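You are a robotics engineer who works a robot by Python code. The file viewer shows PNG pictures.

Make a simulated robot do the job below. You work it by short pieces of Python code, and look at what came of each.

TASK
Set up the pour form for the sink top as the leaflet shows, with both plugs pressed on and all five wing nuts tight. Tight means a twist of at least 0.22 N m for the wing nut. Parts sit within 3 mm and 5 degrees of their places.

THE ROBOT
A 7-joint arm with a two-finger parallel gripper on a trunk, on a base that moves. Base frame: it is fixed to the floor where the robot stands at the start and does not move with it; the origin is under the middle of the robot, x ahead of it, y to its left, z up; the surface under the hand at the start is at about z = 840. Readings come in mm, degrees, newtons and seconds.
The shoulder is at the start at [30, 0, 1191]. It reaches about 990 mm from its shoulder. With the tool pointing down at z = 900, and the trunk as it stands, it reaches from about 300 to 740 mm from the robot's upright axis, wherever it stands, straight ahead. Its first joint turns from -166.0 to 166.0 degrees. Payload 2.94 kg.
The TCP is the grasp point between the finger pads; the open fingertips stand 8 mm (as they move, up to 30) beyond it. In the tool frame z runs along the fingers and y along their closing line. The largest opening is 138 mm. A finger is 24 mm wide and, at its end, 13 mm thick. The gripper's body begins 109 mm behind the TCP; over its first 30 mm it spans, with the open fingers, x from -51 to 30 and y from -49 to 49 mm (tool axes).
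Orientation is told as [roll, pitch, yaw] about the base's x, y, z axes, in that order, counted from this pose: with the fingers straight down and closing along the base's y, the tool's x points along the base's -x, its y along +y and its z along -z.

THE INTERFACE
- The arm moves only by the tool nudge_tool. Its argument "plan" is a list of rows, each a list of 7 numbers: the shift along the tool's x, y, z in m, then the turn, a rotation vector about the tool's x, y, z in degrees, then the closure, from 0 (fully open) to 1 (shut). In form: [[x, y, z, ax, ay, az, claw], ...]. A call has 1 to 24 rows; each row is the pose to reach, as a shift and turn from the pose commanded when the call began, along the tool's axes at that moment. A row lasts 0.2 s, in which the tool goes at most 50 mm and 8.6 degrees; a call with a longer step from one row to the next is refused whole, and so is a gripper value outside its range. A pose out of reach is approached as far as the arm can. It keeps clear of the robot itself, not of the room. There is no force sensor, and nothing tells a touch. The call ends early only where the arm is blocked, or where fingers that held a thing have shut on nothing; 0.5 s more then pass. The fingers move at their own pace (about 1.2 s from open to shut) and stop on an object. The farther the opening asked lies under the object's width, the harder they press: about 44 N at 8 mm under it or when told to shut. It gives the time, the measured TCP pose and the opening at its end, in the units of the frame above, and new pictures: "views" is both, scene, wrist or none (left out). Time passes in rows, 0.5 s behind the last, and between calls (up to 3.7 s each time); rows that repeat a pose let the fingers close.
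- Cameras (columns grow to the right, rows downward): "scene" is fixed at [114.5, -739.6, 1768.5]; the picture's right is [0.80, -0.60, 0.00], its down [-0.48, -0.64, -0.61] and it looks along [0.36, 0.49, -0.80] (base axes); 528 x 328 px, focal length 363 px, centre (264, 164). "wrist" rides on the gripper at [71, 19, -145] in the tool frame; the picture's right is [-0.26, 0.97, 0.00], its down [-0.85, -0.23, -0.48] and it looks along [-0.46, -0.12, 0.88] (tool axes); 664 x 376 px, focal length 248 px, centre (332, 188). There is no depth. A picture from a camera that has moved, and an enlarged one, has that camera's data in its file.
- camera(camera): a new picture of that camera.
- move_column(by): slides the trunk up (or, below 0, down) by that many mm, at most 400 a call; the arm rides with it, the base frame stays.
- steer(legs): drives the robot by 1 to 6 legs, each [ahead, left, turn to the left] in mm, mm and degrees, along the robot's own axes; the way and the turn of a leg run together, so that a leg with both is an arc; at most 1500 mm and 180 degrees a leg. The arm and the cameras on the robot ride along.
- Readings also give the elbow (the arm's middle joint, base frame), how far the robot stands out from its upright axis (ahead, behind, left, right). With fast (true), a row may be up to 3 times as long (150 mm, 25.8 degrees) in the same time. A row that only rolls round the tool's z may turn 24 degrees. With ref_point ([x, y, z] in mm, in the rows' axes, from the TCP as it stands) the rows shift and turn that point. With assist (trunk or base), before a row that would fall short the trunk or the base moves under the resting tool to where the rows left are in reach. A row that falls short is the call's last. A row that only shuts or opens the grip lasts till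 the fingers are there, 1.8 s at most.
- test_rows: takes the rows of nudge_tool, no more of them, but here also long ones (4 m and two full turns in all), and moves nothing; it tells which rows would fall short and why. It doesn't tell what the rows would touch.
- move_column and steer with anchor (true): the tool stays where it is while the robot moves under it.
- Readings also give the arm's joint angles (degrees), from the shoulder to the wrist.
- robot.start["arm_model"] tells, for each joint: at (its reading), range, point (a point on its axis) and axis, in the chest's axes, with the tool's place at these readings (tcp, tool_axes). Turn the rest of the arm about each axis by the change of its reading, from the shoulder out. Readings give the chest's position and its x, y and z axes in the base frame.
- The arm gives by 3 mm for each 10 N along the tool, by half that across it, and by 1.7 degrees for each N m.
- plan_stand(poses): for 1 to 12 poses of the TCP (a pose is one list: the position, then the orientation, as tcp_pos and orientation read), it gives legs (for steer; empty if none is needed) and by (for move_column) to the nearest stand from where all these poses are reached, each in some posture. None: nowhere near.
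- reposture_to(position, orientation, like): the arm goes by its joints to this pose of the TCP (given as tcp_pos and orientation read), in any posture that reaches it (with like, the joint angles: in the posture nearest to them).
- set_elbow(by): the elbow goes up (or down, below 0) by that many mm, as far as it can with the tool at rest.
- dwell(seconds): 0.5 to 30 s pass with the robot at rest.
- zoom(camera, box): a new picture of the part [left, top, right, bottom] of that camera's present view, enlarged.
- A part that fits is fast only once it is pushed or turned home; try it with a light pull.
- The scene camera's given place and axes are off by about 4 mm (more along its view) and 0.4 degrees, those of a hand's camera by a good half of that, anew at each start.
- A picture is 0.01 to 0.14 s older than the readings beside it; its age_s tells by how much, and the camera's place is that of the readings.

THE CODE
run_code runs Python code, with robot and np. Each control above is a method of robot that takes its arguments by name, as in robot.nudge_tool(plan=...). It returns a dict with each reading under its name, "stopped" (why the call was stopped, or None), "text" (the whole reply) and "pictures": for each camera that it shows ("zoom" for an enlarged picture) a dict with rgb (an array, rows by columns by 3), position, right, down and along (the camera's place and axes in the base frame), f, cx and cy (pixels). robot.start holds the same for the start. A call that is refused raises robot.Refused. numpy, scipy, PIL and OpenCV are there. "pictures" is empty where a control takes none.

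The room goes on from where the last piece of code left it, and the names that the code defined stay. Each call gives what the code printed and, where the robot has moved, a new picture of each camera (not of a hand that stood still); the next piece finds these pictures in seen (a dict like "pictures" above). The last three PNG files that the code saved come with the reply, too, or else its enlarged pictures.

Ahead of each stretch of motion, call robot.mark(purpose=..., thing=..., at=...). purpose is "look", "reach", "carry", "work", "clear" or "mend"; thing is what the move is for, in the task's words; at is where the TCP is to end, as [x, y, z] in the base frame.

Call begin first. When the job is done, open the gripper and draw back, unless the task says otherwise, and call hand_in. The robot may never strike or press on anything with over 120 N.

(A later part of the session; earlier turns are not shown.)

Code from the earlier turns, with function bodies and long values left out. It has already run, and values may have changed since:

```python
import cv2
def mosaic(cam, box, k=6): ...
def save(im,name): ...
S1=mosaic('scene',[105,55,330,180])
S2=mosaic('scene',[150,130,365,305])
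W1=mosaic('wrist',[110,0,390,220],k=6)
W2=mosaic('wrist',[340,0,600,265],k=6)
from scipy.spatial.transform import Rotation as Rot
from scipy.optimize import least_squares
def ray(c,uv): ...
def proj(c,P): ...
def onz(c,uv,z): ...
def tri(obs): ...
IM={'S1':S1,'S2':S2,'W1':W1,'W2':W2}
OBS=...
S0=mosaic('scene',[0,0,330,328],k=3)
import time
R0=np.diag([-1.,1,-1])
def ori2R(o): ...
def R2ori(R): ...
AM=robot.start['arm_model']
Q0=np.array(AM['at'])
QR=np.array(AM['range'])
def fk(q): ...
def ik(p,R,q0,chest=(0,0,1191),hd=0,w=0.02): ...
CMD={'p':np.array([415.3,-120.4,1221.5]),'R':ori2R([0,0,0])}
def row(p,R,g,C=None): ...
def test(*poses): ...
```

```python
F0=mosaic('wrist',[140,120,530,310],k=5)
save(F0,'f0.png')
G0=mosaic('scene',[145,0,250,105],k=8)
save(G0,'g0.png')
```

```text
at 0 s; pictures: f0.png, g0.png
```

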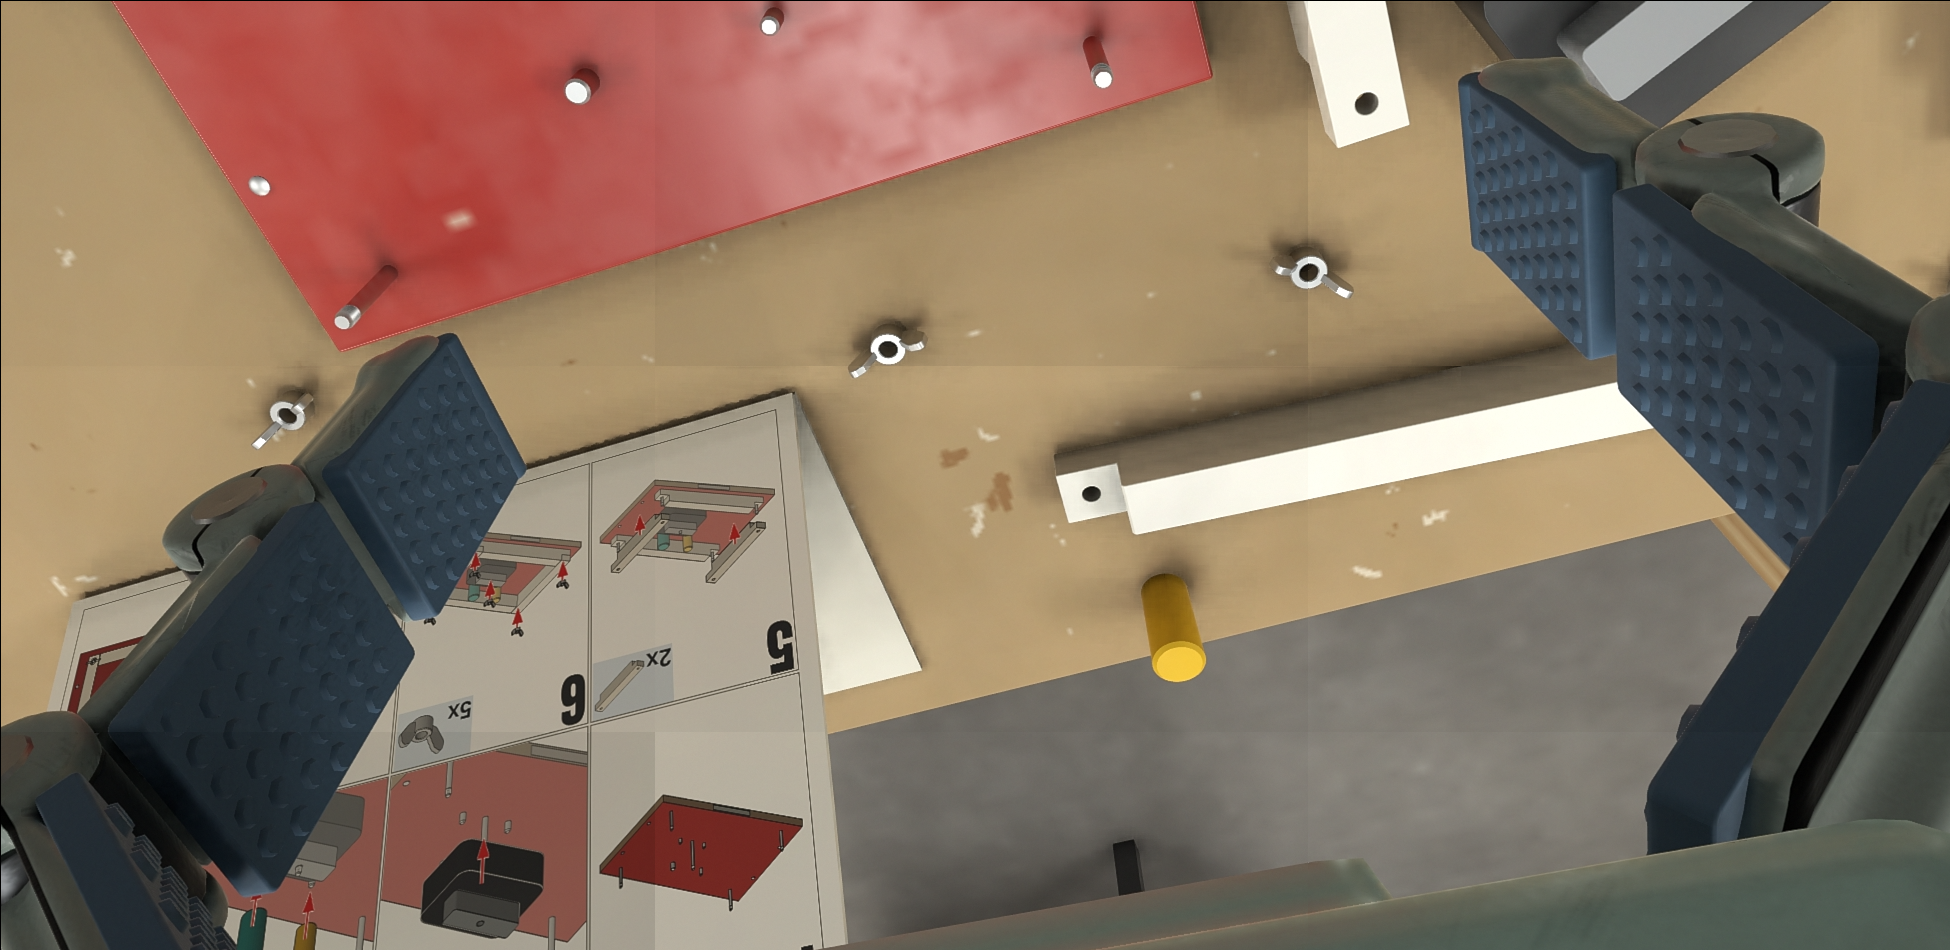

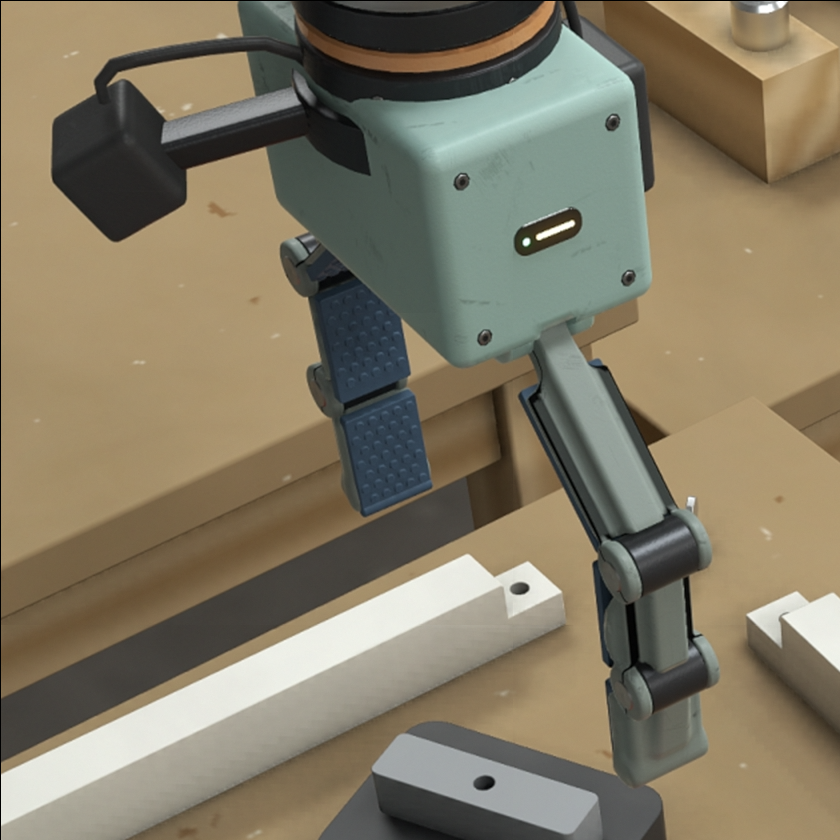

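```python
def intool(c,p,R):
    d=dict(c);d['position']=R.T@(c['position']-p)
    for k in('right','down','along'):d[k]=R.T@c[k]
    return d
def onplane(c,uv,ax,val):
    o,d=ray(c,uv);return o+d*(val-o[ax])/d[ax]
st=robot.start
Ft=intool(F0,np.array(st['tcp_pos']),ori2R(st['orientation']))
print({a:np.round(b,4).tolist() for a,b in Ft.items() if a!='rgb'})
for pos in (Ft['position'],np.array([71,19,-145.])):
    Ft['position']=pos
    for uv,y in [((1459,76),69.1),((1472,247),69.1),((1590,160),69.1),((1588,358),69.1),((456,334),-69.1),((527,468),-69.1),((338,475),-69.1),((432,619),-69.1)]:
        print(onplane(Ft,uv,1,y))
    print()
print(tri([(F0,(1459,76)),(G0,(364,517))]),tri([(F0,(1472,247)),(G0,(433,488))]))
r=robot.camera(camera='wrist');print(r.keys(),r['text'])
```

```text
{'position': [72.8849, 20.1215, -143.7628], 'right': [-0.2588, 0.966, -0.001], 'down': [-0.8497, -0.2281, -0.4753], 'along': [-0.4595, -0.1222, 0.8797], 'f': 1240.5, 'cx': 960.0, 'cy': 340.0}
[13.35 69.1   8.53]
[-10.94  69.1    8.66]
[ 15.83  69.1  -28.21]
[ -8.33  69.1  -26.36]
[ 11.92 -69.1    9.61]
[-11.66 -69.1    9.85]
[ 13.13 -69.1  -26.65]
[ -9.7  -69.1  -25.72]

[10.1  69.1  10.78]
[-14.75  69.1   10.92]
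[ 12.64  69.1  -26.8 ]
[-12.07  69.1  -24.91]
[ 10.8  -69.1    6.45]
[-12.48 -69.1    6.68]
[ 12.   -69.1  -29.36]
[-10.55 -69.1  -28.44]

(array([ 404.61,  -51.52, 1212.99]), np.float64(2.246567549497651)) (array([ 429.5 ,  -50.82, 1211.69]), np.float64(2.051468173699616))
dict_keys(['stopped', 'text', 'taken', 'pictures']) taken
at 0 s; pictures: none, as the robot has not moved
```

```python
c=[onz(S1,uv,901) for uv in[(517,248),(541,218),(692,265),(670,297)]]
print(c, np.degrees(np.arctan2(*(c[3]-c[0])[[1,0]])),np.degrees(np.arctan2(*(c[2]-c[1])[[1,0]])),np.linalg.norm(c[1]-c[0]),np.linalg.norm(c[3]-c[0]))
CMD['o']=np.zeros(3);CMD['g']=0.0
LOG=[];LAST=dict(robot.start)
def gw(w): return float(np.clip(1-w/138.,0,1))
def plan_rows(wps,smooth=2.5):
    # wps: list of dict(p,o,g,v,w,n) ; piecewise linear in time, then box-smoothed
    x=np.r_[CMD['p'],CMD['o'],CMD['g']];X=[x];T=[0.]
    for w in wps:
        y=x.copy()
        if 'p' in w:y[:3]=w['p']
        if 'dp' in w:y[:3]+=w['dp']
        if 'o' in w:y[3:6]=w['o']
        if 'g' in w:y[6]=w['g']
        ang=np.degrees(Rot.from_matrix(ori2R(y[3:6])@ori2R(x[3:6]).T).magnitude());ang=max(ang,np.linalg.norm(y[3:6]-x[3:6]))
        d=max(np.linalg.norm(y[:3]-x[:3])/w.get('v',45),ang/w.get('w',8.2),w.get('n',0.01))
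        T.append(T[-1]+d);X.append(y);x=y
    X=np.array(X);tot=T[-1]+smooth;N=int(np.ceil(tot-1e-6));out=[]
    for i in range(1,N+1):
        t=i*tot/N;ts=np.linspace(t-smooth,t,41)
        out.append([np.interp(ts,T,X[:,k]).mean() for k in range(7)])
    return np.array(out)
def send(rows,views='none',**kw):
    global LAST
    rows=np.array(rows)
    for s in range(0,len(rows),24):
        ch=rows[s:s+24]
        r=robot.nudge_tool(plan=[row(x[:3],ori2R(x[3:6]),np.clip(x[6],0,1)) for x in ch],views=views,**kw)
        x=ch[-1];CMD.update(p=x[:3].copy(),o=x[3:6].copy(),R=ori2R(x[3:6]),g=float(np.clip(x[6],0,1)))
        LAST=r;LOG.append((dict(CMD),{k:v for k,v in r.items() if k!='pictures'}))
        show(r)
        if r['stopped']:
            print('STOPPED',r['text']);return r
    return r
def show(r):
    eo=np.degrees(Rot.from_matrix(ori2R(r['orientation'])@CMD['R'].T).as_rotvec())
    print('t',r['t'],'tcp',r['tcp_pos'],r['orientation'],'err',np.array(r['tcp_pos'])-CMD['p'],eo,'grip',r['grip_width'],'q',r['joint angles'],'chest',r['chest position'],'base',r['robot x, y, heading'])
def chk(rows):
    rows=np.array(rows);idx=np.unique(np.linspace(0,len(rows)-1,min(24,len(rows))).round().astype(int))
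    return len(rows),robot.test_rows(plan=[row(x[:3],ori2R(x[3:6]),np.clip(x[6],0,1)) for x in rows[idx]])['text']
rows=plan_rows([dict(p=[517,141,985],o=[0,0,-61],g=gw(60))])
print(chk(rows))
robot.mark(purpose='reach',thing='sink block',at=[517,141,910])
r=send(rows)
print(r['text'])
```

```text
[array([484.97, 180.25, 901.  ]), array([509.35, 194.43, 901.  ]), array([558.9, 106.9, 901. ]), array([534.42,  91.96, 901.  ])] -60.74919342473771 -60.48636589945971 28.199707373669153 101.19390640312817
(11, 'every row is in reach')
t 2.7 tcp [517.0, 141.8, 985.1] [0.2, -0.3, -60.9] err [0.  0.8 0.1] [-0.17 -0.32  0.1 ] grip 61.2 q [-47.7, 41.4, -43.3, 99.4, 34.3, 53.1, 51.1] chest [-0.6, 0.2, 1190.7] base [-2.1, 2.1, 0.1]
t: 2.7
tcp_pos: [517.0, 141.8, 985.1]
orientation: [0.2, -0.3, -60.9]
grip_width: 61.2
joint angles: [-47.7, 41.4, -43.3, 99.4, 34.3, 53.1, 51.1]
elbow: [217.8, 173.5, 1446.2]
joints allow a turn about the tool's z of: [140.0, -290.0]
trunk travel left (down, up): [-411.0, 43.0]
robot x, y, heading: [-2.1, 2.1, 0.1]
stands out: [573.0, 283.0, 283.0, 283.0]
chest position: [-0.6, 0.2, 1190.7]
chest axes: [[1.0, 0.0, 0.0002], [0.0, 1.0, 0.0], [-0.0002, 0.0, 1.0]]
at 3 s; pictures: scene, wrist
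```

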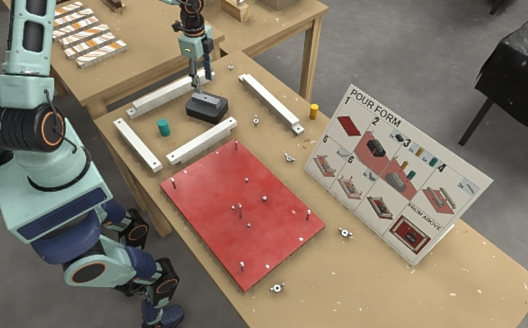

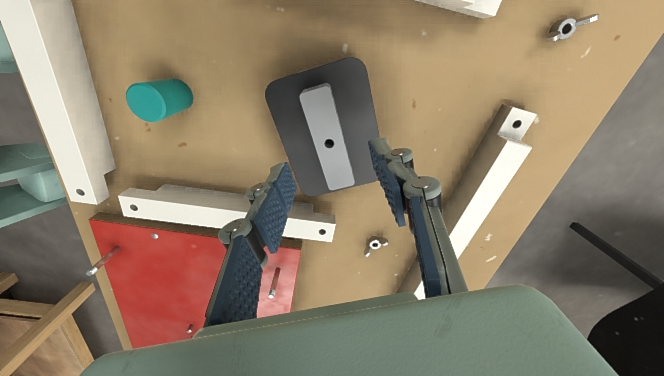

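```python
VW={}
def snap(name,box=[0,0,664,340],k=4):
    c=mosaic('wrist',box,k)
    c.update(tcp=np.array(LAST['tcp_pos']),Rt=ori2R(LAST['orientation']),cp=CMD['p'].copy(),cR=CMD['R'].copy(),q=np.array(LAST['joint angles']),grip=LAST['grip_width'],k=k,box=box)
    VW[name]=c;return c
t0=time.time()
V=snap('v1');print(time.time()-t0)
for p,R in((V['tcp'],V['Rt']),(V['cp'],V['cR'])):
    t=intool(V,p,R);print({a:np.round(t[a],4).tolist() for a in('position','right','down','along')})
save(cv2.resize(V['rgb'],None,fx=.75,fy=.75,interpolation=cv2.INTER_AREA),'v.png')
G1=mosaic('scene',[170,20,260,125],k=8);save(G1,'g.png')
p,R,_=fk(V['q']);print(p+LAST['chest position'],R2ori(R))
```

```text
5.618999242782593
{'position': [72.3459, 18.6492, -144.9166], 'right': [-0.2631, 0.9647, 0.0032], 'down': [-0.8492, -0.2298, -0.4755], 'along': [-0.458, -0.1278, 0.8797]}
{'position': [73.8353, 18.4035, -144.7], 'right': [-0.2614, 0.9652, -0.0015], 'down': [-0.8471, -0.23, -0.4791], 'along': [-0.4628, -0.1239, 0.8777]}
[516.98 141.91 985.82] [  0.11  -0.23 -60.84]
at 3 s; pictures: v.png, g.png
```

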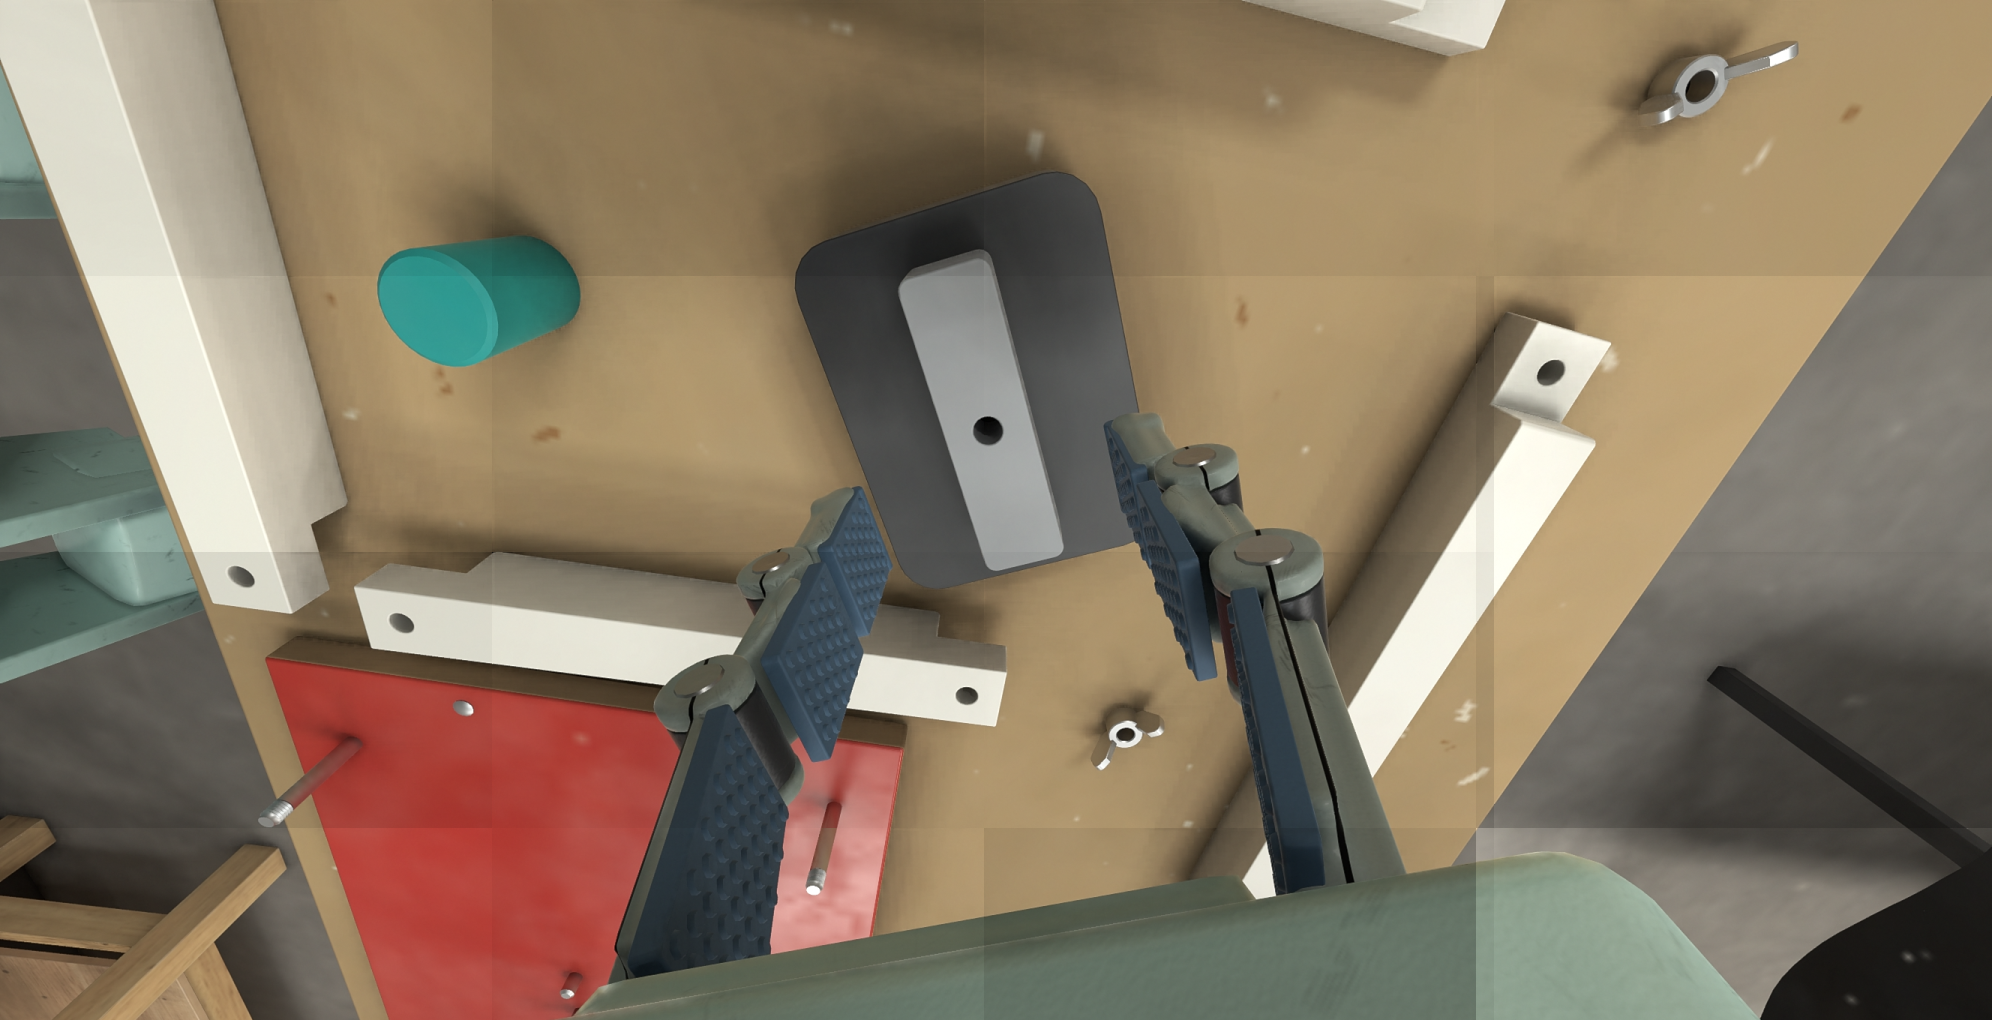

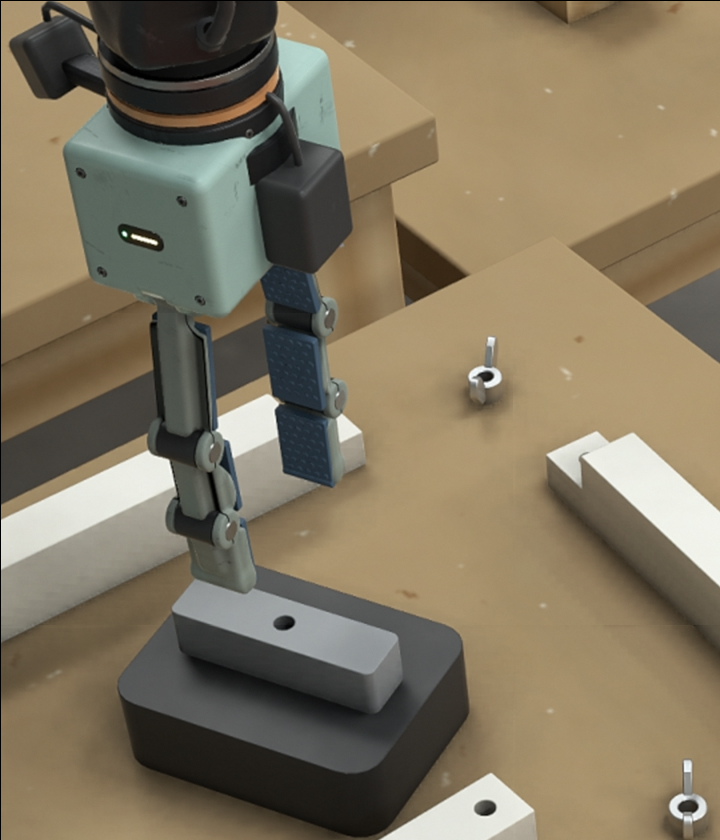

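```python
from scipy.ndimage import map_coordinates, gaussian_filter1d
def circ(c,P,r,sign=0,band=0.35,iters=3,ang=None,Rm=None):
    # horizontal circle near P of radius r; sign +1: brighter outside, -1: darker outside
    P=np.array(P,float);Rm=np.eye(3) if Rm is None else Rm
    if 'gray' not in c:c['gray']=c['rgb'].astype(np.float32).mean(2)
    th=np.linspace(0,2*np.pi,72,endpoint=False) if ang is None else np.radians(ang)
    D=np.c_[np.cos(th),np.sin(th),0*th]
    for it in range(iters):
        b=band*r*(1 if it==0 else 0.6)
        rr=np.linspace(r-b,r+b,61)
        uv=proj(c,P+(D@Rm.T)[:,None,:]*rr[None,:,None])
        prof=map_coordinates(c['gray'],[uv[...,1],uv[...,0]],order=1,mode='nearest')
        pxs=np.linalg.norm(uv[:,-1]-uv[:,0],axis=1).mean()/60
        g=gaussian_filter1d(prof,max(1,0.7/pxs),axis=1,order=1,mode='nearest')
        g=np.abs(g) if sign==0 else g*sign
        j=g.argmax(1);wt=np.clip(g.max(1),0,None);wt=np.sqrt(np.minimum(wt/(np.percentile(wt,60)+1e-9),1));wt[(j==0)|(j==60)]=0
        pts=D[:,:2]*rr[j][:,None]
        s=least_squares(lambda x:wt*(np.linalg.norm(pts-x[:2],axis=1)-x[2]),[0,0,r],loss='cauchy',f_scale=0.12)
        P=P+Rm@np.r_[s.x[:2],0];r=s.x[2]
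    res=np.abs(np.linalg.norm(pts-s.x[:2],axis=1)-r)
    return P,r,float(np.mean((res<0.25)&(wt>0.3)))
def tile(c,P,r,label,S=160,Rm=None):
    Rm=np.eye(3) if Rm is None else Rm
    th=np.linspace(0,2*np.pi,16,endpoint=False);uv=proj(c,P+r*np.c_[np.cos(th),np.sin(th),0*th]@Rm.T);u=proj(c,P)
    h=max(np.abs(uv-u).max()*2.0,12);s=S/(2*h)
    M=np.array([[s,0,S/2-s*u[0]],[0,s,S/2-s*u[1]]]);im=cv2.warpAffine(c['rgb'],M,(S,S),flags=cv2.INTER_CUBIC)
    for p in np.r_[uv,[u]]:cv2.circle(im,tuple(np.round((M@np.r_[p,1])*16).astype(int)),14,(0,255,0),-1,cv2.LINE_AA,4)
    cv2.putText(im,label,(2,12),0,0.42,(255,255,0),1,cv2.LINE_AA);return im
def sheet(T,name,n=10):
    T=list(T);n=min(n,len(T))
    while len(T)%n:T.append(np.zeros_like(T[0]))
    save(np.vstack([np.hstack(T[i:i+n]) for i in range(0,len(T),n)]),name)
def kind(k):
    if k.startswith('st'):return 3.0,-1,(928 if k=='stC' else 903)
    if k=='pinY':return 3.0,-1,870
    if k=='pinT':return 4.7,-1,870
    if k.startswith('loc'):return 2.7,-1,867
    if k.startswith('scr'):return 4.7,-1,855
    if k.startswith('nut'):return 4.6,1,847
    if k.startswith('blk'):return 5,1,902
    if k[:2] in('sA','sB'):return 5,1,878
    if k[:2] in('lA','lB'):return 5,1,856
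    if k.startswith('yel'):return 12.5,-1,890
    if k.startswith('teal'):return 16,-1,890
IM['v1']=V;IM['G1']=G1
for k,uv in dict(blk=(988,430),sA1=(401.5,623),sA2=(966.5,695.5),sB2=(241,576.5),lB2=(1551,372),nutD=(1125.5,734),nutE=(1700.5,86),scr2=(462.5,708),stFL=(813.5,889.5),stNL=(266,821.5),pinY=(566.5,994),teal=(433,311)).items():
    OBS.setdefault(k,[]).append(('v1',(np.array(uv)+.5)/.75-.5))
for k,n,uv in [('nutE','G1',(485.5,376.5)),('sB2','S1',(297.5,651)),('sB1','S1',(85.5,403.5)),('lA1','S1',(159.5,337.5)),('stNL','S2',(131.5,292)),('teal','S1',(344,402.5))]:
    OBS.setdefault(k,[]).append((n,uv))
T=[];OB={}
for k,v in OBS.items():
    for n,uv in v:
        if k in('bFL','bFR','bNR'):continue
        r,sg,z=kind(k);c=IM[n];P,rr,q=circ(c,onz(c,uv,z),r,sg,band=0.3 if r<10 else 0.08)
        u=proj(c,P);OB[(k,n)]=(u,0.5);T.append(tile(c,P,rr,f'{k} {n} {rr:.2f} {q:.1f}'))
sheet(T,'sheet.png')
```

```text
at 3 s; pictures: sheet.png
```

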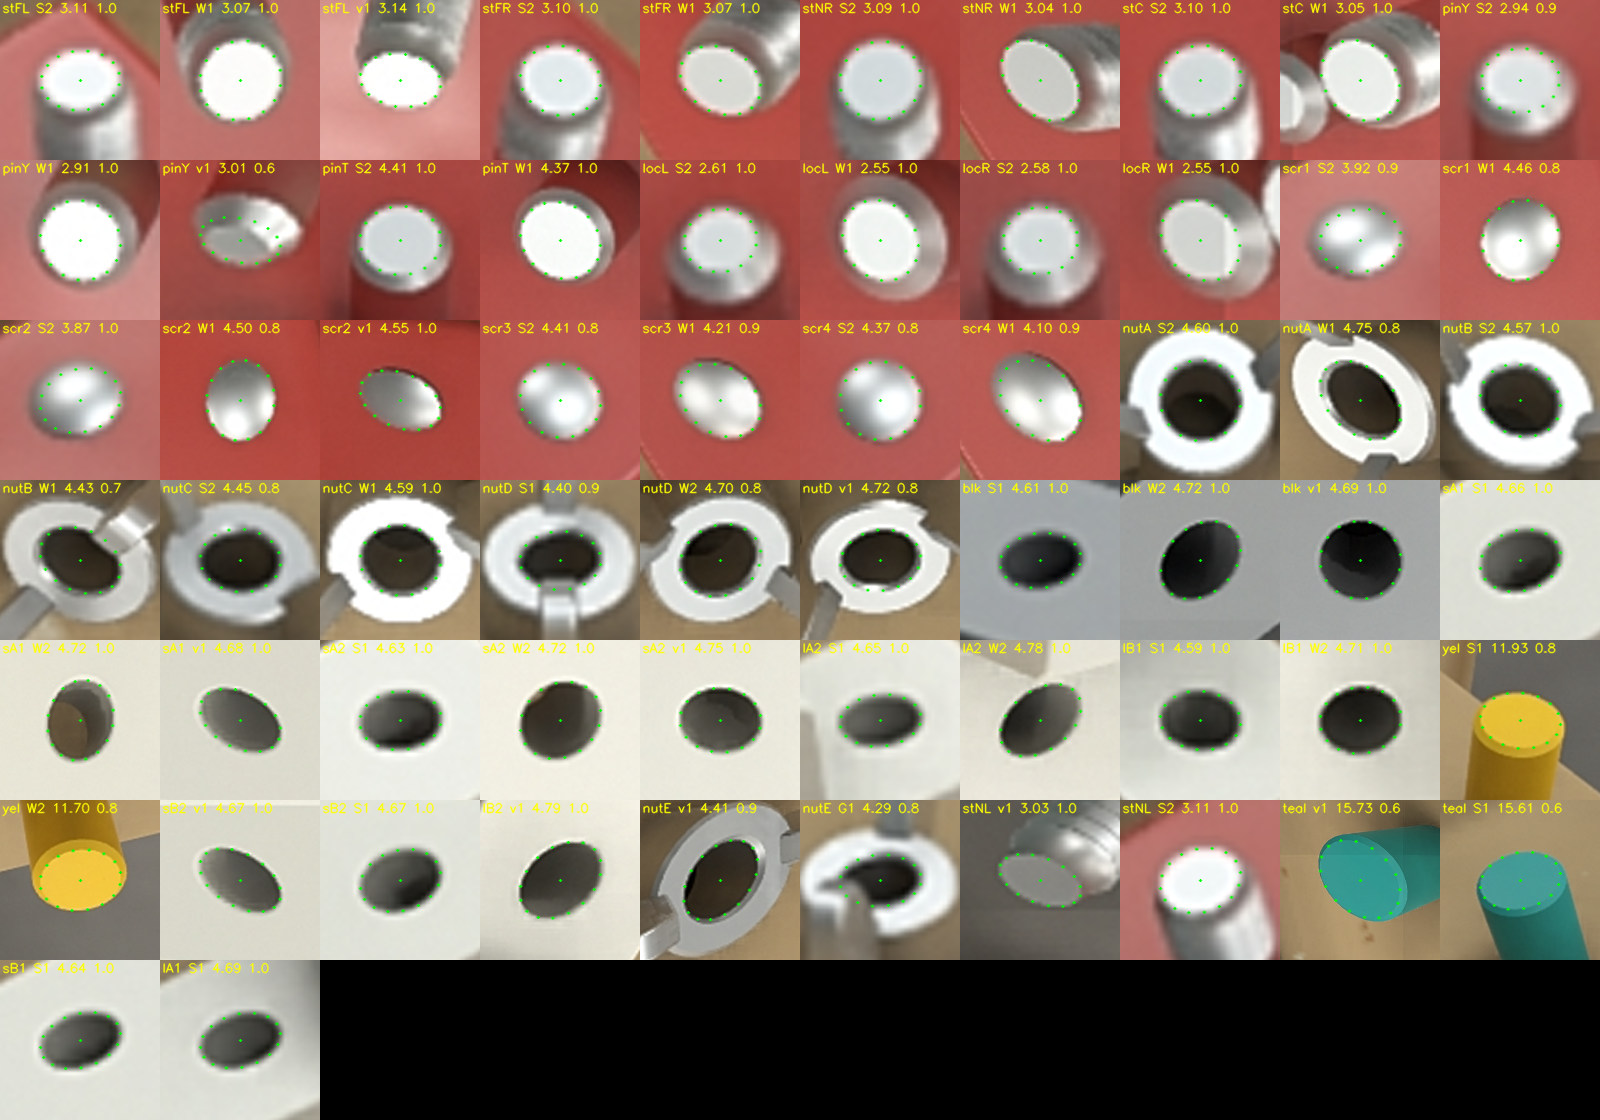

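```python
del OB[('pinY','v1')]
for key in list(OB):
    k=key[0]
    if k.startswith('scr'):OB[key]=(OB[key][0],1.5)
    elif k.startswith('nut') or k in('yel','teal'):OB[key]=(OB[key][0],1.0)
    else:OB[key]=(OB[key][0],0.3)
W1.update(tcp=np.array(st['tcp_pos']),Rt=ori2R(st['orientation']),cp=np.array([415.3,-120.4,1221.5]),cR=ori2R([0,0,0]),q=Q0,grip=138.2,chest=np.array(st['chest position']))
VW['v0']=W1;VW['v1']['chest']=np.array(LAST['chest position'])
POSEOF={'W1':'v0','W2':'v0','F0':'v0'};IM['F0']=F0
def camR(c): return Rot.from_matrix(np.c_[c['right'],c['down'],c['along']]).as_matrix()
MR0=Rot.from_matrix(np.c_[[-0.2605,0.9655,0],[-0.849,-0.229,-0.476],[-0.4597,-0.124,0.8793]]).as_matrix();Mp0=np.array([72,19.3,-144.7])
SR0=camR(S1);Sp0=np.array(S1['position'])
rv=lambda v:Rot.from_rotvec(np.radians(v)).as_matrix()
lg=lambda R:np.degrees(Rot.from_matrix(R).as_rotvec())
GROUPS=[['stFL','stFR','stNR','stNL'],['scr1','scr2','scr3','scr4'],['nutA','nutB','nutC','nutD','nutE'],['sA1','sA2','sB1','sB2'],['lA1','lA2','lB1','lB2'],['locL','locR'],['pinY','pinT']]
LM={};SOL={'S':np.zeros(6),'M':np.zeros(6),'N':np.zeros(6),'K':np.zeros(4)}
SYM=[]  # (image, uv of +y feature, uv of -y feature, sigma)
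TOB={}  # tool-fixed landmarks: names start with '@'
def poseof(n): return POSEOF.get(n,n)
def isscene(n): return n[0] in 'SG'
def toolpose(v,S=None):
    S=S or SOL;c=VW[v];d=S.get(v,np.zeros(6));return c['tcp']+d[:3],rv(d[3:])@c['Rt']
def mount(S=None):
    S=S or SOL;return Mp0+S['M'][:3],rv(S['M'][3:])@MR0
def mk(c,p,R,fs=1):
    d=dict(c);d.update(position=p,right=R[:,0],down=R[:,1],along=R[:,2],f=c['f']*fs);return d
def cal(n,S=None):
    S=S or SOL;c=IM[n]
    if 'gray' not in c:c['gray']=c['rgb'].astype(np.float32).mean(2)
    if isscene(n):return mk(c,Sp0+S['S'][:3],rv(S['S'][3:])@SR0,1+S['K'][0]/100)
    p,R=toolpose(poseof(n),S);mp,mR=mount(S);return mk(c,p+R@mp,R@mR,1+S['K'][1]/100)
def calT(n,S=None):
    S=S or SOL;c=IM[n]
    if 'gray' not in c:c['gray']=c['rgb'].astype(np.float32).mean(2)
    return mk(c,*mount(S),1+S['K'][1]/100)
def BA(verbose=True,fs=0.02):
    from scipy.sparse import lil_matrix
    for (k,n),(uv,s) in OB.items():
        if k not in LM:LM[k]=onz(cal(n),uv,kind(k)[2])
    for v in VW:SOL.setdefault(v,np.zeros(6))
    names=list(SOL)+['L'+k for k in LM];vals=[SOL[k] for k in SOL]+[LM[k] for k in LM]
    off=np.r_[0,np.cumsum([len(v) for v in vals])];sl={n:slice(off[i],off[i+1]) for i,n in enumerate(names)};x0=np.concatenate(vals)
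    ims=sorted({n for k,n in OB})
    def blocks(x):
        S={n:x[sl[n]] for n in names};B=[];C={n:cal(n,S) for n in ims};TP={v:toolpose(v,S) for v in VW}
        for (k,n),(uv,s) in OB.items():
            P=S['L'+k];dep=['L'+k,'K']+(['S'] if isscene(n) else ['M',poseof(n)])
            if k[0]=='@':p,R=TP[poseof(n)];P=p+R@P;dep.append(poseof(n))
            B.append(((proj(C[n],P)-uv)/s,dep,(k,n)))
        B.append((S['S']/[5,5,5,.4,.4,.4],['S'],'S'));B.append((S['M']/[2.5,2.5,2.5,.25,.25,.25],['M'],'M'));B.append((S['N']/[1,1,1,.2,.2,.2],['N'],'N'));B.append((S['K']/fs,['K'],'K'))
        NR=rv(S['N'][3:])@MR0
        for v,c in VW.items():
            p,R=TP[v];w=c.get('w',1)
            B.append((w*S[v]/[.4,.4,.4,.12,.12,.12],[v],v+'read'))
            if 'cR0' not in c:c['cR0']=camR(c)
            B.append((w*np.r_[(p+R@(Mp0+S['N'][:3])-c['position'])/.8,lg(R@NR@c['cR0'].T)/.15],[v,'N'],v+'cam'))
            if not c.get('contact'):B.append((w*np.r_[(p-c['cp'])/1.0,lg(R@c['cR'].T)/.3],[v],v+'cmd'))
        for g in GROUPS:
            g=[k for k in g if k in LM]
            if len(g)>1:
                z=np.array([S['L'+k][2] for k in g]);B.append(((z-z.mean())/.08,['L'+k for k in g],g[0]+'grp'))
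        for k in LM:B.append(((S['L'+k]-LM[k])/100,['L'+k],k+'p'))
        for n,a,b,s in SYM:
            c=calT(n,S);o1,d1=ray(c,a);o2,d2=ray(c,b);m=np.array([1,-1,1]);nn=np.cross(d1,d2*m)
            B.append((np.array([(o1-o2*m)@nn/np.linalg.norm(nn)/s]),['M','K'],n+'sym'))
        return B
    B=blocks(x0);J=lil_matrix((sum(len(b[0]) for b in B),len(x0)),dtype=int);i=0
    for r_,dep,_ in B:
        for d in dep:J[i:i+len(r_),sl[d]]=1
        i+=len(r_)
    from scipy.optimize._numdiff import approx_derivative,group_columns
    F=lambda x:np.concatenate([b[0] for b in blocks(x)]);grp=group_columns(J);x=x0.copy()
    for it in range(8):
        f=F(x);Jm=approx_derivative(F,x,method='2-point',abs_step=1e-4,sparsity=(J,grp),f0=f).toarray()
        w=1/np.sqrt(1+(f/3)**2) if it>1 else np.ones_like(f)
        Hh=(Jm*w[:,None]).T@Jm;dx=-np.linalg.solve(Hh,Jm.T@(w*f));x+=dx
        if it>2 and np.abs(dx).max()<0.005:break
    sd=np.sqrt(np.diag(np.linalg.inv(Hh)))
    global SD;SD={n:sd[sl[n]] for n in names}
    for k in list(SOL):SOL[k]=x[sl[k]].copy()
    for k in LM:LM[k]=x[sl['L'+k]].copy()
    B=blocks(x);print('rms',np.sqrt(np.mean(F(x)**2)).round(2),'outliers',[(b[2],b[0].round(1).tolist()) for b in B if np.abs(b[0]).max()>3])
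    for k in (list(SOL) if verbose else ['S','M']+list(SOL)[-2:]):print(k,SOL[k],'+-',SD[k])
    if verbose:
        for k in LM:print(k,LM[k],'+-',SD['L'+k])
BA()
d=lambda a,b:np.linalg.norm(LM[a]-LM[b]).round(2)
print(d('stFL','stFR'),d('stNL','stNR'),d('lA1','lA2'),d('lB1','lB2'),'|',d('stFL','stNL'),d('stFR','stNR'),d('sA1','sA2'),d('sB1','sB2'),'|',d('stFL','stNR'),d('stFR','stNL'))
```

```text
rms 0.21 outliers []
S [ 0.08  1.25  0.01 -0.16  0.1   0.24] +- [2.43 2.31 2.48 0.05 0.05 0.17]
M [0.84 0.9  0.02 0.13 0.18 0.01] +- [0.91 1.13 2.24 0.08 0.09 0.17]
N [0.52 0.01 0.28 0.02 0.02 0.02] +- [0.55 0.56 0.54 0.11 0.11 0.11]
K [ 0. -0.  0.  0.] +- [0.02 0.02 0.02 0.02]
v1 [-0.13 -0.16  0.06  0.03  0.14 -0.06] +- [0.35 0.35 0.34 0.08 0.08 0.07]
v0 [-0.1   0.18 -0.12  0.05 -0.02  0.05] +- [0.35 0.35 0.33 0.08 0.08 0.07]
stFL [488.39 -84.69 905.16] +- [0.7  0.77 2.47]
stFR [ 507.16 -414.98  905.16] +- [1.25 1.02 2.48]
stNR [ 276.99 -428.02  905.15] +- [1.48 1.48 2.47]
stC [ 359.94 -297.82  929.23] +- [1.12 1.16 2.45]
pinY [ 443.18 -207.76  872.1 ] +- [0.88 0.9  2.51]
pinT [ 448.03 -292.79  872.11] +- [1.02 0.97 2.51]
locL [ 357.91 -261.76  868.12] +- [1.07 1.13 2.51]
locR [ 361.97 -333.82  868.12] +- [1.19 1.19 2.51]
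scr1 [431.75 -55.86 856.32] +- [0.88 1.   2.55]
scr2 [311.45 -62.7  856.33] +- [1.02 1.24 2.55]
scr3 [ 454.22 -450.07  856.32] +- [1.44 1.24 2.55]
scr4 [ 334.19 -456.87  856.32] +- [1.53 1.45 2.55]
nutA [ 322.43 -514.73  847.77] +- [1.65 1.52 2.55]
nutB [ 567.51 -505.54  847.76] +- [1.51 1.16 2.55]
nutC [ 608.57 -209.26  847.76] +- [0.85 0.73 2.55]
nutD [620.34 -10.31 847.77] +- [0.67 0.67 2.55]
blk [514.38 141.35 901.07] +- [0.9  0.87 2.45]
sA1 [305.16  -1.86 876.87] +- [1.   1.22 2.48]
sA2 [534.92  17.24 876.88] +- [0.69 0.73 2.48]
lA2 [619.59 294.05 856.79] +- [1.24 1.13 2.55]
lB1 [ 709.34 -132.95  856.79] +- [0.73 0.59 2.55]
yel [ 797.59 -109.96  892.86] +- [1.18 0.79 2.7 ]
sB2 [247.16   5.92 876.87] +- [1.11 1.38 2.48]
lB2 [712.03 198.05 856.79] +- [1.11 0.9  2.55]
nutE [711.91 289.77 847.76] +- [1.34 1.19 2.55]
stNL [258.27 -97.71 905.15] +- [1.05 1.34 2.47]
teal [341.96 134.96 893.2 ] +- [1.16 1.24 2.49]
sB1 [229.93 235.89 876.88] +- [1.42 1.65 2.48]
lA1 [289.01 282.43 856.79] +- [1.44 1.65 2.55]
330.83 330.84 330.79 331.01 | 230.48 230.54 230.54 230.62 | 403.19 403.24
at 3 s; pictures: none, as the robot has not moved
```

```python
RX=np.array([[0,0,1.],[1,0,0],[0,1,0]])
T=[];u75=lambda uv:(np.array(uv)+.5)/.75-.5
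caps={}
for n,nm,uv in [('v1','d+',u75((1194,456))),('v1','d-',u75((770,561))),('v1','m+',u75((1264,549))),('v1','m-',u75((699,681))),('F0','d+',(1727,138)),('F0','d-',(228,499))]:
    c=calT(n);P,r_,q=circ(c,onplane(c,uv,0,14),4.5,0,band=0.25,Rm=RX);T.append(tile(c,P,r_,f'{n} {nm} {r_:.2f} {q:.1f}',S=300,Rm=RX));caps[n,nm]=proj(c,P);print(n,nm,P,r_)
sheet(T,'sheet.png')
def crop(c,box,s,name=None):
    l,t,r_,b=[int(x) for x in box];im=cv2.resize(c['rgb'][t:b,l:r_],None,fx=s,fy=s,interpolation=cv2.INTER_CUBIC)
    if name:save(im,name)
    return im
crop(V,[950,480,1700,900],2,'c.png')
for uv,y in[((1104,426),30.5),((864,488),-30.5),((893,563),-30.5)]:print(onplane(calT('v1'),u75(uv),1,y))
for uv,y in [((1459,76),69.1),((1472,247),69.1),((456,334),-69.1),((527,468),-69.1)]:print(onplane(calT('F0'),uv,1,y))
IM['G0']=G0
for n,v,L in[('G1','v1',[((333,487),30.5),((283,474),30.5)]),('G0','v0',[((364,517),69.1),((433,488),69.1)])]:
    for uv,y in L:print(n,onplane(intool(cal(n),*toolpose(v)),uv,1,y))
```

```text
v1 d+ [14.   43.99 -6.58] 4.374904347647232
v1 d- [ 14.   -45.08  -7.13] 4.467527401989201
v1 m+ [ 14.    44.95 -46.81] 4.28838391317833
v1 m- [ 14.   -45.97 -47.26] 4.308161749302229
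F0 d+ [ 14.    82.86 -26.41] 4.001877266094748
F0 d- [ 14.   -83.71 -27.52] 4.066221771319073
[11.66 30.5  30.8 ]
[ 12.67 -30.5   27.4 ]
[ -9.51 -30.5   27.79]
[12.95 69.1   9.71]
[-11.69  69.1   10.05]
[ 12.84 -69.1    7.61]
[-10.55 -69.1    7.83]
G1 [-12.08  30.5   29.86]
G1 [12.53 30.5  31.24]
G0 [12.78 69.1   9.64]
G0 [-11.29  69.1    9.9 ]
at 3 s; pictures: sheet.png, c.png
```

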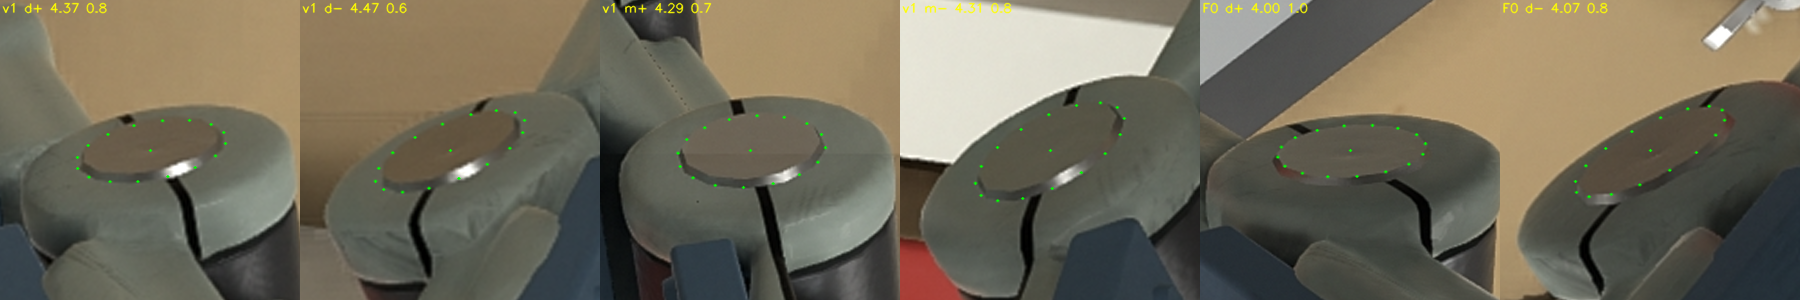

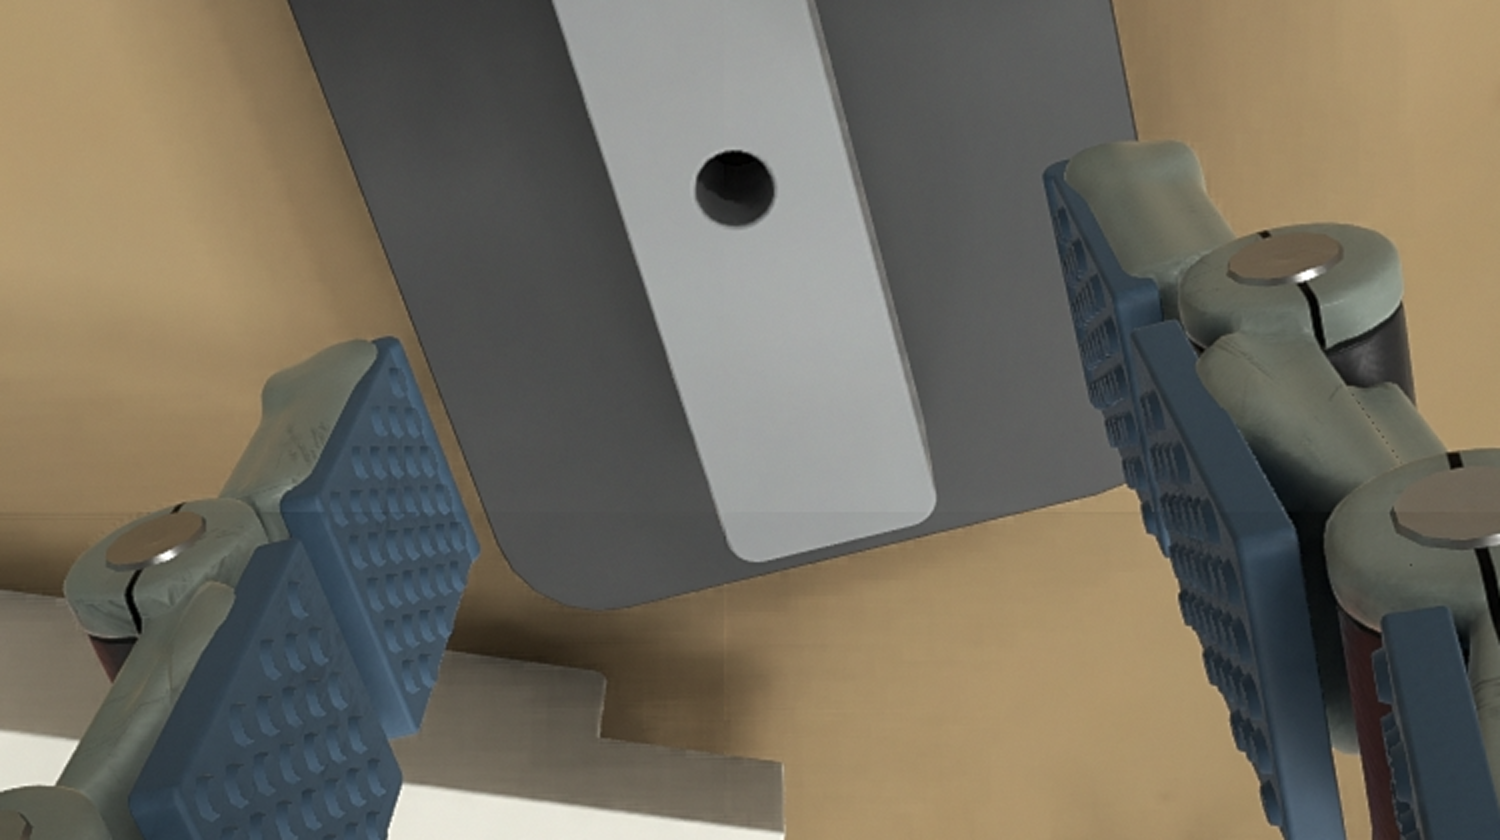

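```python
import inspect
EXTRA=[]
def fingerprior(S):
    out=[]
    for n,a in(('v1','d'),('v1','m'),('F0','d')):
        c=calT(n,S);A=onplane(c,caps[n,a+'+'],0,14);B=onplane(c,caps[n,a+'-'],0,14);out+=[(A[1]+B[1])/2/.2,(A[2]-B[2])/.7]
    c=calT('F0',S);P=np.array([onplane(c,uv,1,y) for uv,y in [((1459,76),69.1),((1472,247),69.1),((456,334),-69.1),((527,468),-69.1)]])
    out+=[P[:,0].mean()/.5,(P[:,2].mean()-8)/1.0]
    return np.array(out),['M','K'],'fingers'
EXTRA.append(fingerprior)
def BA(verbose=True,fs=0.02):
    from scipy.sparse import lil_matrix
    from scipy.optimize._numdiff import approx_derivative,group_columns
    for v in VW:SOL.setdefault(v,np.zeros(6))
    for (k,n),(uv,s) in OB.items():
        if k not in LM:LM[k]=onz(cal(n),uv,kind(k)[2])
    names=list(SOL)+['L'+k for k in LM];vals=[SOL[k] for k in SOL]+[LM[k] for k in LM]
    off=np.r_[0,np.cumsum([len(v) for v in vals])];sl={n:slice(off[i],off[i+1]) for i,n in enumerate(names)};x0=np.concatenate(vals)
    ims=sorted({n for k,n in OB})
    def blocks(x):
        S={n:x[sl[n]] for n in names};B=[];C={n:cal(n,S) for n in ims};TP={v:toolpose(v,S) for v in VW}
        for (k,n),(uv,s) in OB.items():
            P=S['L'+k];dep=['L'+k,'K']+(['S'] if isscene(n) else ['M',poseof(n)])
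            if k[0]=='@':p,R=TP[poseof(n)];P=p+R@P;dep.append(poseof(n))
            B.append(((proj(C[n],P)-uv)/s,dep,(k,n)))
        B.append((S['S']/[5,5,5,.4,.4,.4],['S'],'S'));B.append((S['M']/[2.5,2.5,2.5,.25,.25,.25],['M'],'M'));B.append((S['N']/[1,1,1,.2,.2,.2],['N'],'N'));B.append((S['K']/fs,['K'],'K'))
        NR=rv(S['N'][3:])@MR0
        for v,c in VW.items():
            p,R=TP[v];w=c.get('w',1)
            B.append((w*S[v]/[.4,.4,.4,.12,.12,.12],[v],v+'read'))
            if 'cR0' not in c:c['cR0']=camR(c)
            B.append((w*np.r_[(p+R@(Mp0+S['N'][:3])-c['position'])/.8,lg(R@NR@c['cR0'].T)/.15],[v,'N'],v+'cam'))
            if not c.get('contact'):B.append((w*np.r_[(p-c['cp'])/1.5,lg(R@c['cR'].T)/.5],[v],v+'cmd'))
        for g in GROUPS:
            g=[k for k in g if k in LM]
            if len(g)>1:
                z=np.array([S['L'+k][2] for k in g]);B.append(((z-z.mean())/.08,['L'+k for k in g],g[0]+'grp'))
        for k in LM:B.append(((S['L'+k]-LM[k])/100,['L'+k],k+'p'))
        for e in EXTRA:B.append(e(S))
        return B
    B=blocks(x0);J=lil_matrix((sum(len(b[0]) for b in B),len(x0)),dtype=int);i=0
    for r_,dep,_ in B:
        for d in dep:J[i:i+len(r_),sl[d]]=1
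        i+=len(r_)
    F=lambda x:np.concatenate([b[0] for b in blocks(x)]);grp=group_columns(J);x=x0.copy()
    for it in range(8):
        f=F(x);Jm=approx_derivative(F,x,method='2-point',abs_step=1e-4,sparsity=(J,grp),f0=f).toarray()
        w=1/np.sqrt(1+(f/3)**2) if it>1 else np.ones_like(f)
        Hh=(Jm*w[:,None]).T@Jm;dx=-np.linalg.solve(Hh,Jm.T@(w*f));x+=dx
        if it>2 and np.abs(dx).max()<0.005:break
    sd=np.sqrt(np.diag(np.linalg.inv(Hh)))
    global SD;SD={n:sd[sl[n]] for n in names}
    for k in list(SOL):SOL[k]=x[sl[k]].copy()
    for k in LM:LM[k]=x[sl['L'+k]].copy()
    B=blocks(x);print('rms',np.sqrt(np.mean(F(x)**2)).round(2),'outliers',[(b[2],b[0].round(1).tolist()) for b in B if np.abs(b[0]).max()>3])
    for k in (list(SOL) if verbose else ['S','M']+list(SOL)[-1:]):print(k,SOL[k],'+-',SD[k])
    if verbose:
        for k in LM:print(k,LM[k],'+-',SD['L'+k])
BA(False)
print(LM['blk'],LM['stC'])
def edge(c,A,B,sign=0,band=1.5,n=40,nrm=None):
    # straight edge near the horizontal segment A-B: returns refined ends
    A=np.array(A,float);B=np.array(B,float);d=(B-A)/np.linalg.norm(B-A);m=np.array([-d[1],d[0],0]) if nrm is None else np.array(nrm,float)
    t=np.linspace(0,1,n);rr=np.linspace(-band,band,81)
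    uv=proj(c,A+t[:,None,None]*(B-A)+rr[None,:,None]*m);prof=map_coordinates(c['gray'],[uv[...,1],uv[...,0]],order=1,mode='nearest')
    pxs=np.linalg.norm(uv[:,-1]-uv[:,0],axis=1).mean()/80
    g=gaussian_filter1d(prof,max(1,.7/pxs),axis=1,order=1,mode='nearest');g=np.abs(g) if sign==0 else g*sign;o=rr[g.argmax(1)]
    s=least_squares(lambda x:x[0]*(1-t)+x[1]*t-o,[np.median(o)]*2,loss='cauchy',f_scale=.1)
    return A+s.x[0]*m,B+s.x[1]*m,float(np.mean(np.abs(s.fun)<.2))
hd=lambda A,B:float(np.degrees(np.arctan2(B[1]-A[1],B[0]-A[0])))
c=cal('v1');z=LM['blk'][2]
for a,b in(((902,303),(984,555)),((993,275),(1061,540))):
    A,B,q=edge(c,onz(c,u75(a),z),onz(c,u75(b),z));dd=(B-A)/np.linalg.norm(B-A);print(hd(A,B),q,np.cross(dd,LM['blk']-A)[2])
print(hd(LM['locL'],LM['locR']),hd(LM['stFL'],LM['stFR']),hd(LM['stNL'],LM['stNR']))
```

```text
rms 0.21 outliers []
S [ 0.18  2.85 -0.15 -0.16  0.11  0.16] +- [1.41 1.41 1.51 0.05 0.04 0.09]
M [ 0.03  1.33 -0.48  0.11  0.19  0.12] +- [0.45 0.31 0.93 0.08 0.09 0.07]
v0 [-0.2   0.11 -0.25  0.04 -0.02  0.07] +- [0.33 0.34 0.32 0.08 0.08 0.07]
[515.09 141.07 902.09] [ 360.23 -297.22  930.22]
-60.61610469192919 1.0 13.951345428154816
-60.675670133888346 0.725 -13.892075971638288
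-86.85824449403434 -86.82996102936376 -86.84245749723482
at 3 s; pictures: none, as the robot has not moved
```

```python
def grip_row(rows,w):
    x=(rows[-1] if len(rows) else np.r_[CMD['p'],CMD['o'],CMD['g']]).copy();x[6]=gw(w);return np.vstack([rows,x]) if len(rows) else x[None]
rows=grip_row(plan_rows([dict(p=[515.1,140.8,913],o=[0,0,-60.6],g=gw(46),v=25)],smooth=2),18)
robot.mark(purpose='reach',thing='sink block',at=[515.1,140.8,913])
r=send(rows)
if 23<r['grip_width']<30 and not r['stopped']:
    rows=plan_rows([dict(dp=[0,0,70],v=35),dict(p=[480,30,1025],o=[0,0,-68]),dict(p=[360.2,-297.2,1018],o=[0,0,-86.84])],smooth=3)
    print(chk(rows))
    robot.mark(purpose='carry',thing='sink block',at=[360.2,-297.2,931])
    r=send(rows)
```

```text
t 4.4 tcp [523.7, 138.3, 932.5] [2.9, -0.3, -60.8] err [ 8.6 -2.5 19.5] [ 1.16 -2.68 -0.19] grip 18.4 q [-44.8, 46.1, -39.7, 101.6, 41.4, 44.8, 45.1] chest [-1.6, -0.9, 1190.4] base [-2.1, 2.0, 0.1]
at 4 s; pictures: scene, wrist
```

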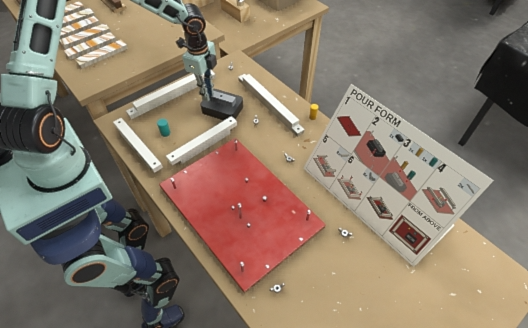

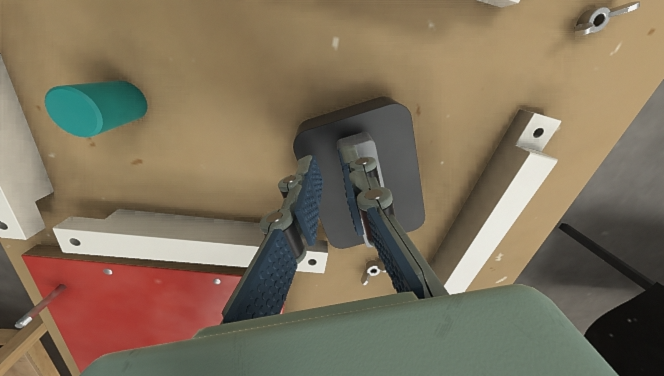

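```python
print(r['text']);print(rows)
print([np.round(row(x[:3],ori2R(x[3:6]),x[6],LOG[0][0]),4).tolist() for x in rows])
V=snap('v2');V['contact']=True;IM['v2']=V
save(cv2.resize(V['rgb'],None,fx=.75,fy=.75,interpolation=cv2.INTER_AREA),'v.png')
G2=mosaic('scene',[170,20,260,130],k=8);save(G2,'g.png');IM['G2']=G2
```

```text
t: 4.4
tcp_pos: [523.7, 138.3, 932.5]
orientation: [2.9, -0.3, -60.8]
grip_width: 18.4
joint angles: [-44.8, 46.1, -39.7, 101.6, 41.4, 44.8, 45.1]
elbow: [242.3, 181.0, 1420.3]
joints allow a turn about the tool's z of: [140.0, -290.0]
trunk travel left (down, up): [-411.0, 43.0]
robot x, y, heading: [-2.1, 2.0, 0.1]
stands out: [574.0, 283.0, 283.0, 283.0]
chest position: [-1.6, -0.9, 1190.4]
chest axes: [[1.0, -0.0002, 0.0026], [0.0002, 1.0, 0.0009], [-0.0026, -0.0009, 1.0]]
[[516.84 140.98 978.89   0.     0.   -60.97   0.57]
 [516.37 140.93 961.17   0.     0.   -60.87   0.6 ]
 [515.73 140.87 936.83   0.     0.   -60.73   0.63]
 [515.26 140.82 919.11   0.     0.   -60.63   0.66]
 [515.1  140.8  913.     0.     0.   -60.6    0.67]
 [515.1  140.8  913.     0.     0.   -60.6    0.87]]
[[0.0001, -0.0001, 0.0061, 0.0, 0.0, -0.0339, 0.5738], [0.0002, -0.0006, 0.0238, 0.0, 0.0, -0.1324, 0.5988], [0.0005, -0.0012, 0.0482, 0.0, 0.0, -0.2676, 0.6331], [0.0007, -0.0016, 0.0659, 0.0, 0.0, -0.3661, 0.6581], [0.0007, -0.0018, 0.072, 0.0, 0.0, -0.4, 0.6667], [0.0007, -0.0018, 0.072, 0.0, 0.0, -0.4, 0.8696]]
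at 4 s; pictures: v.png, g.png
```

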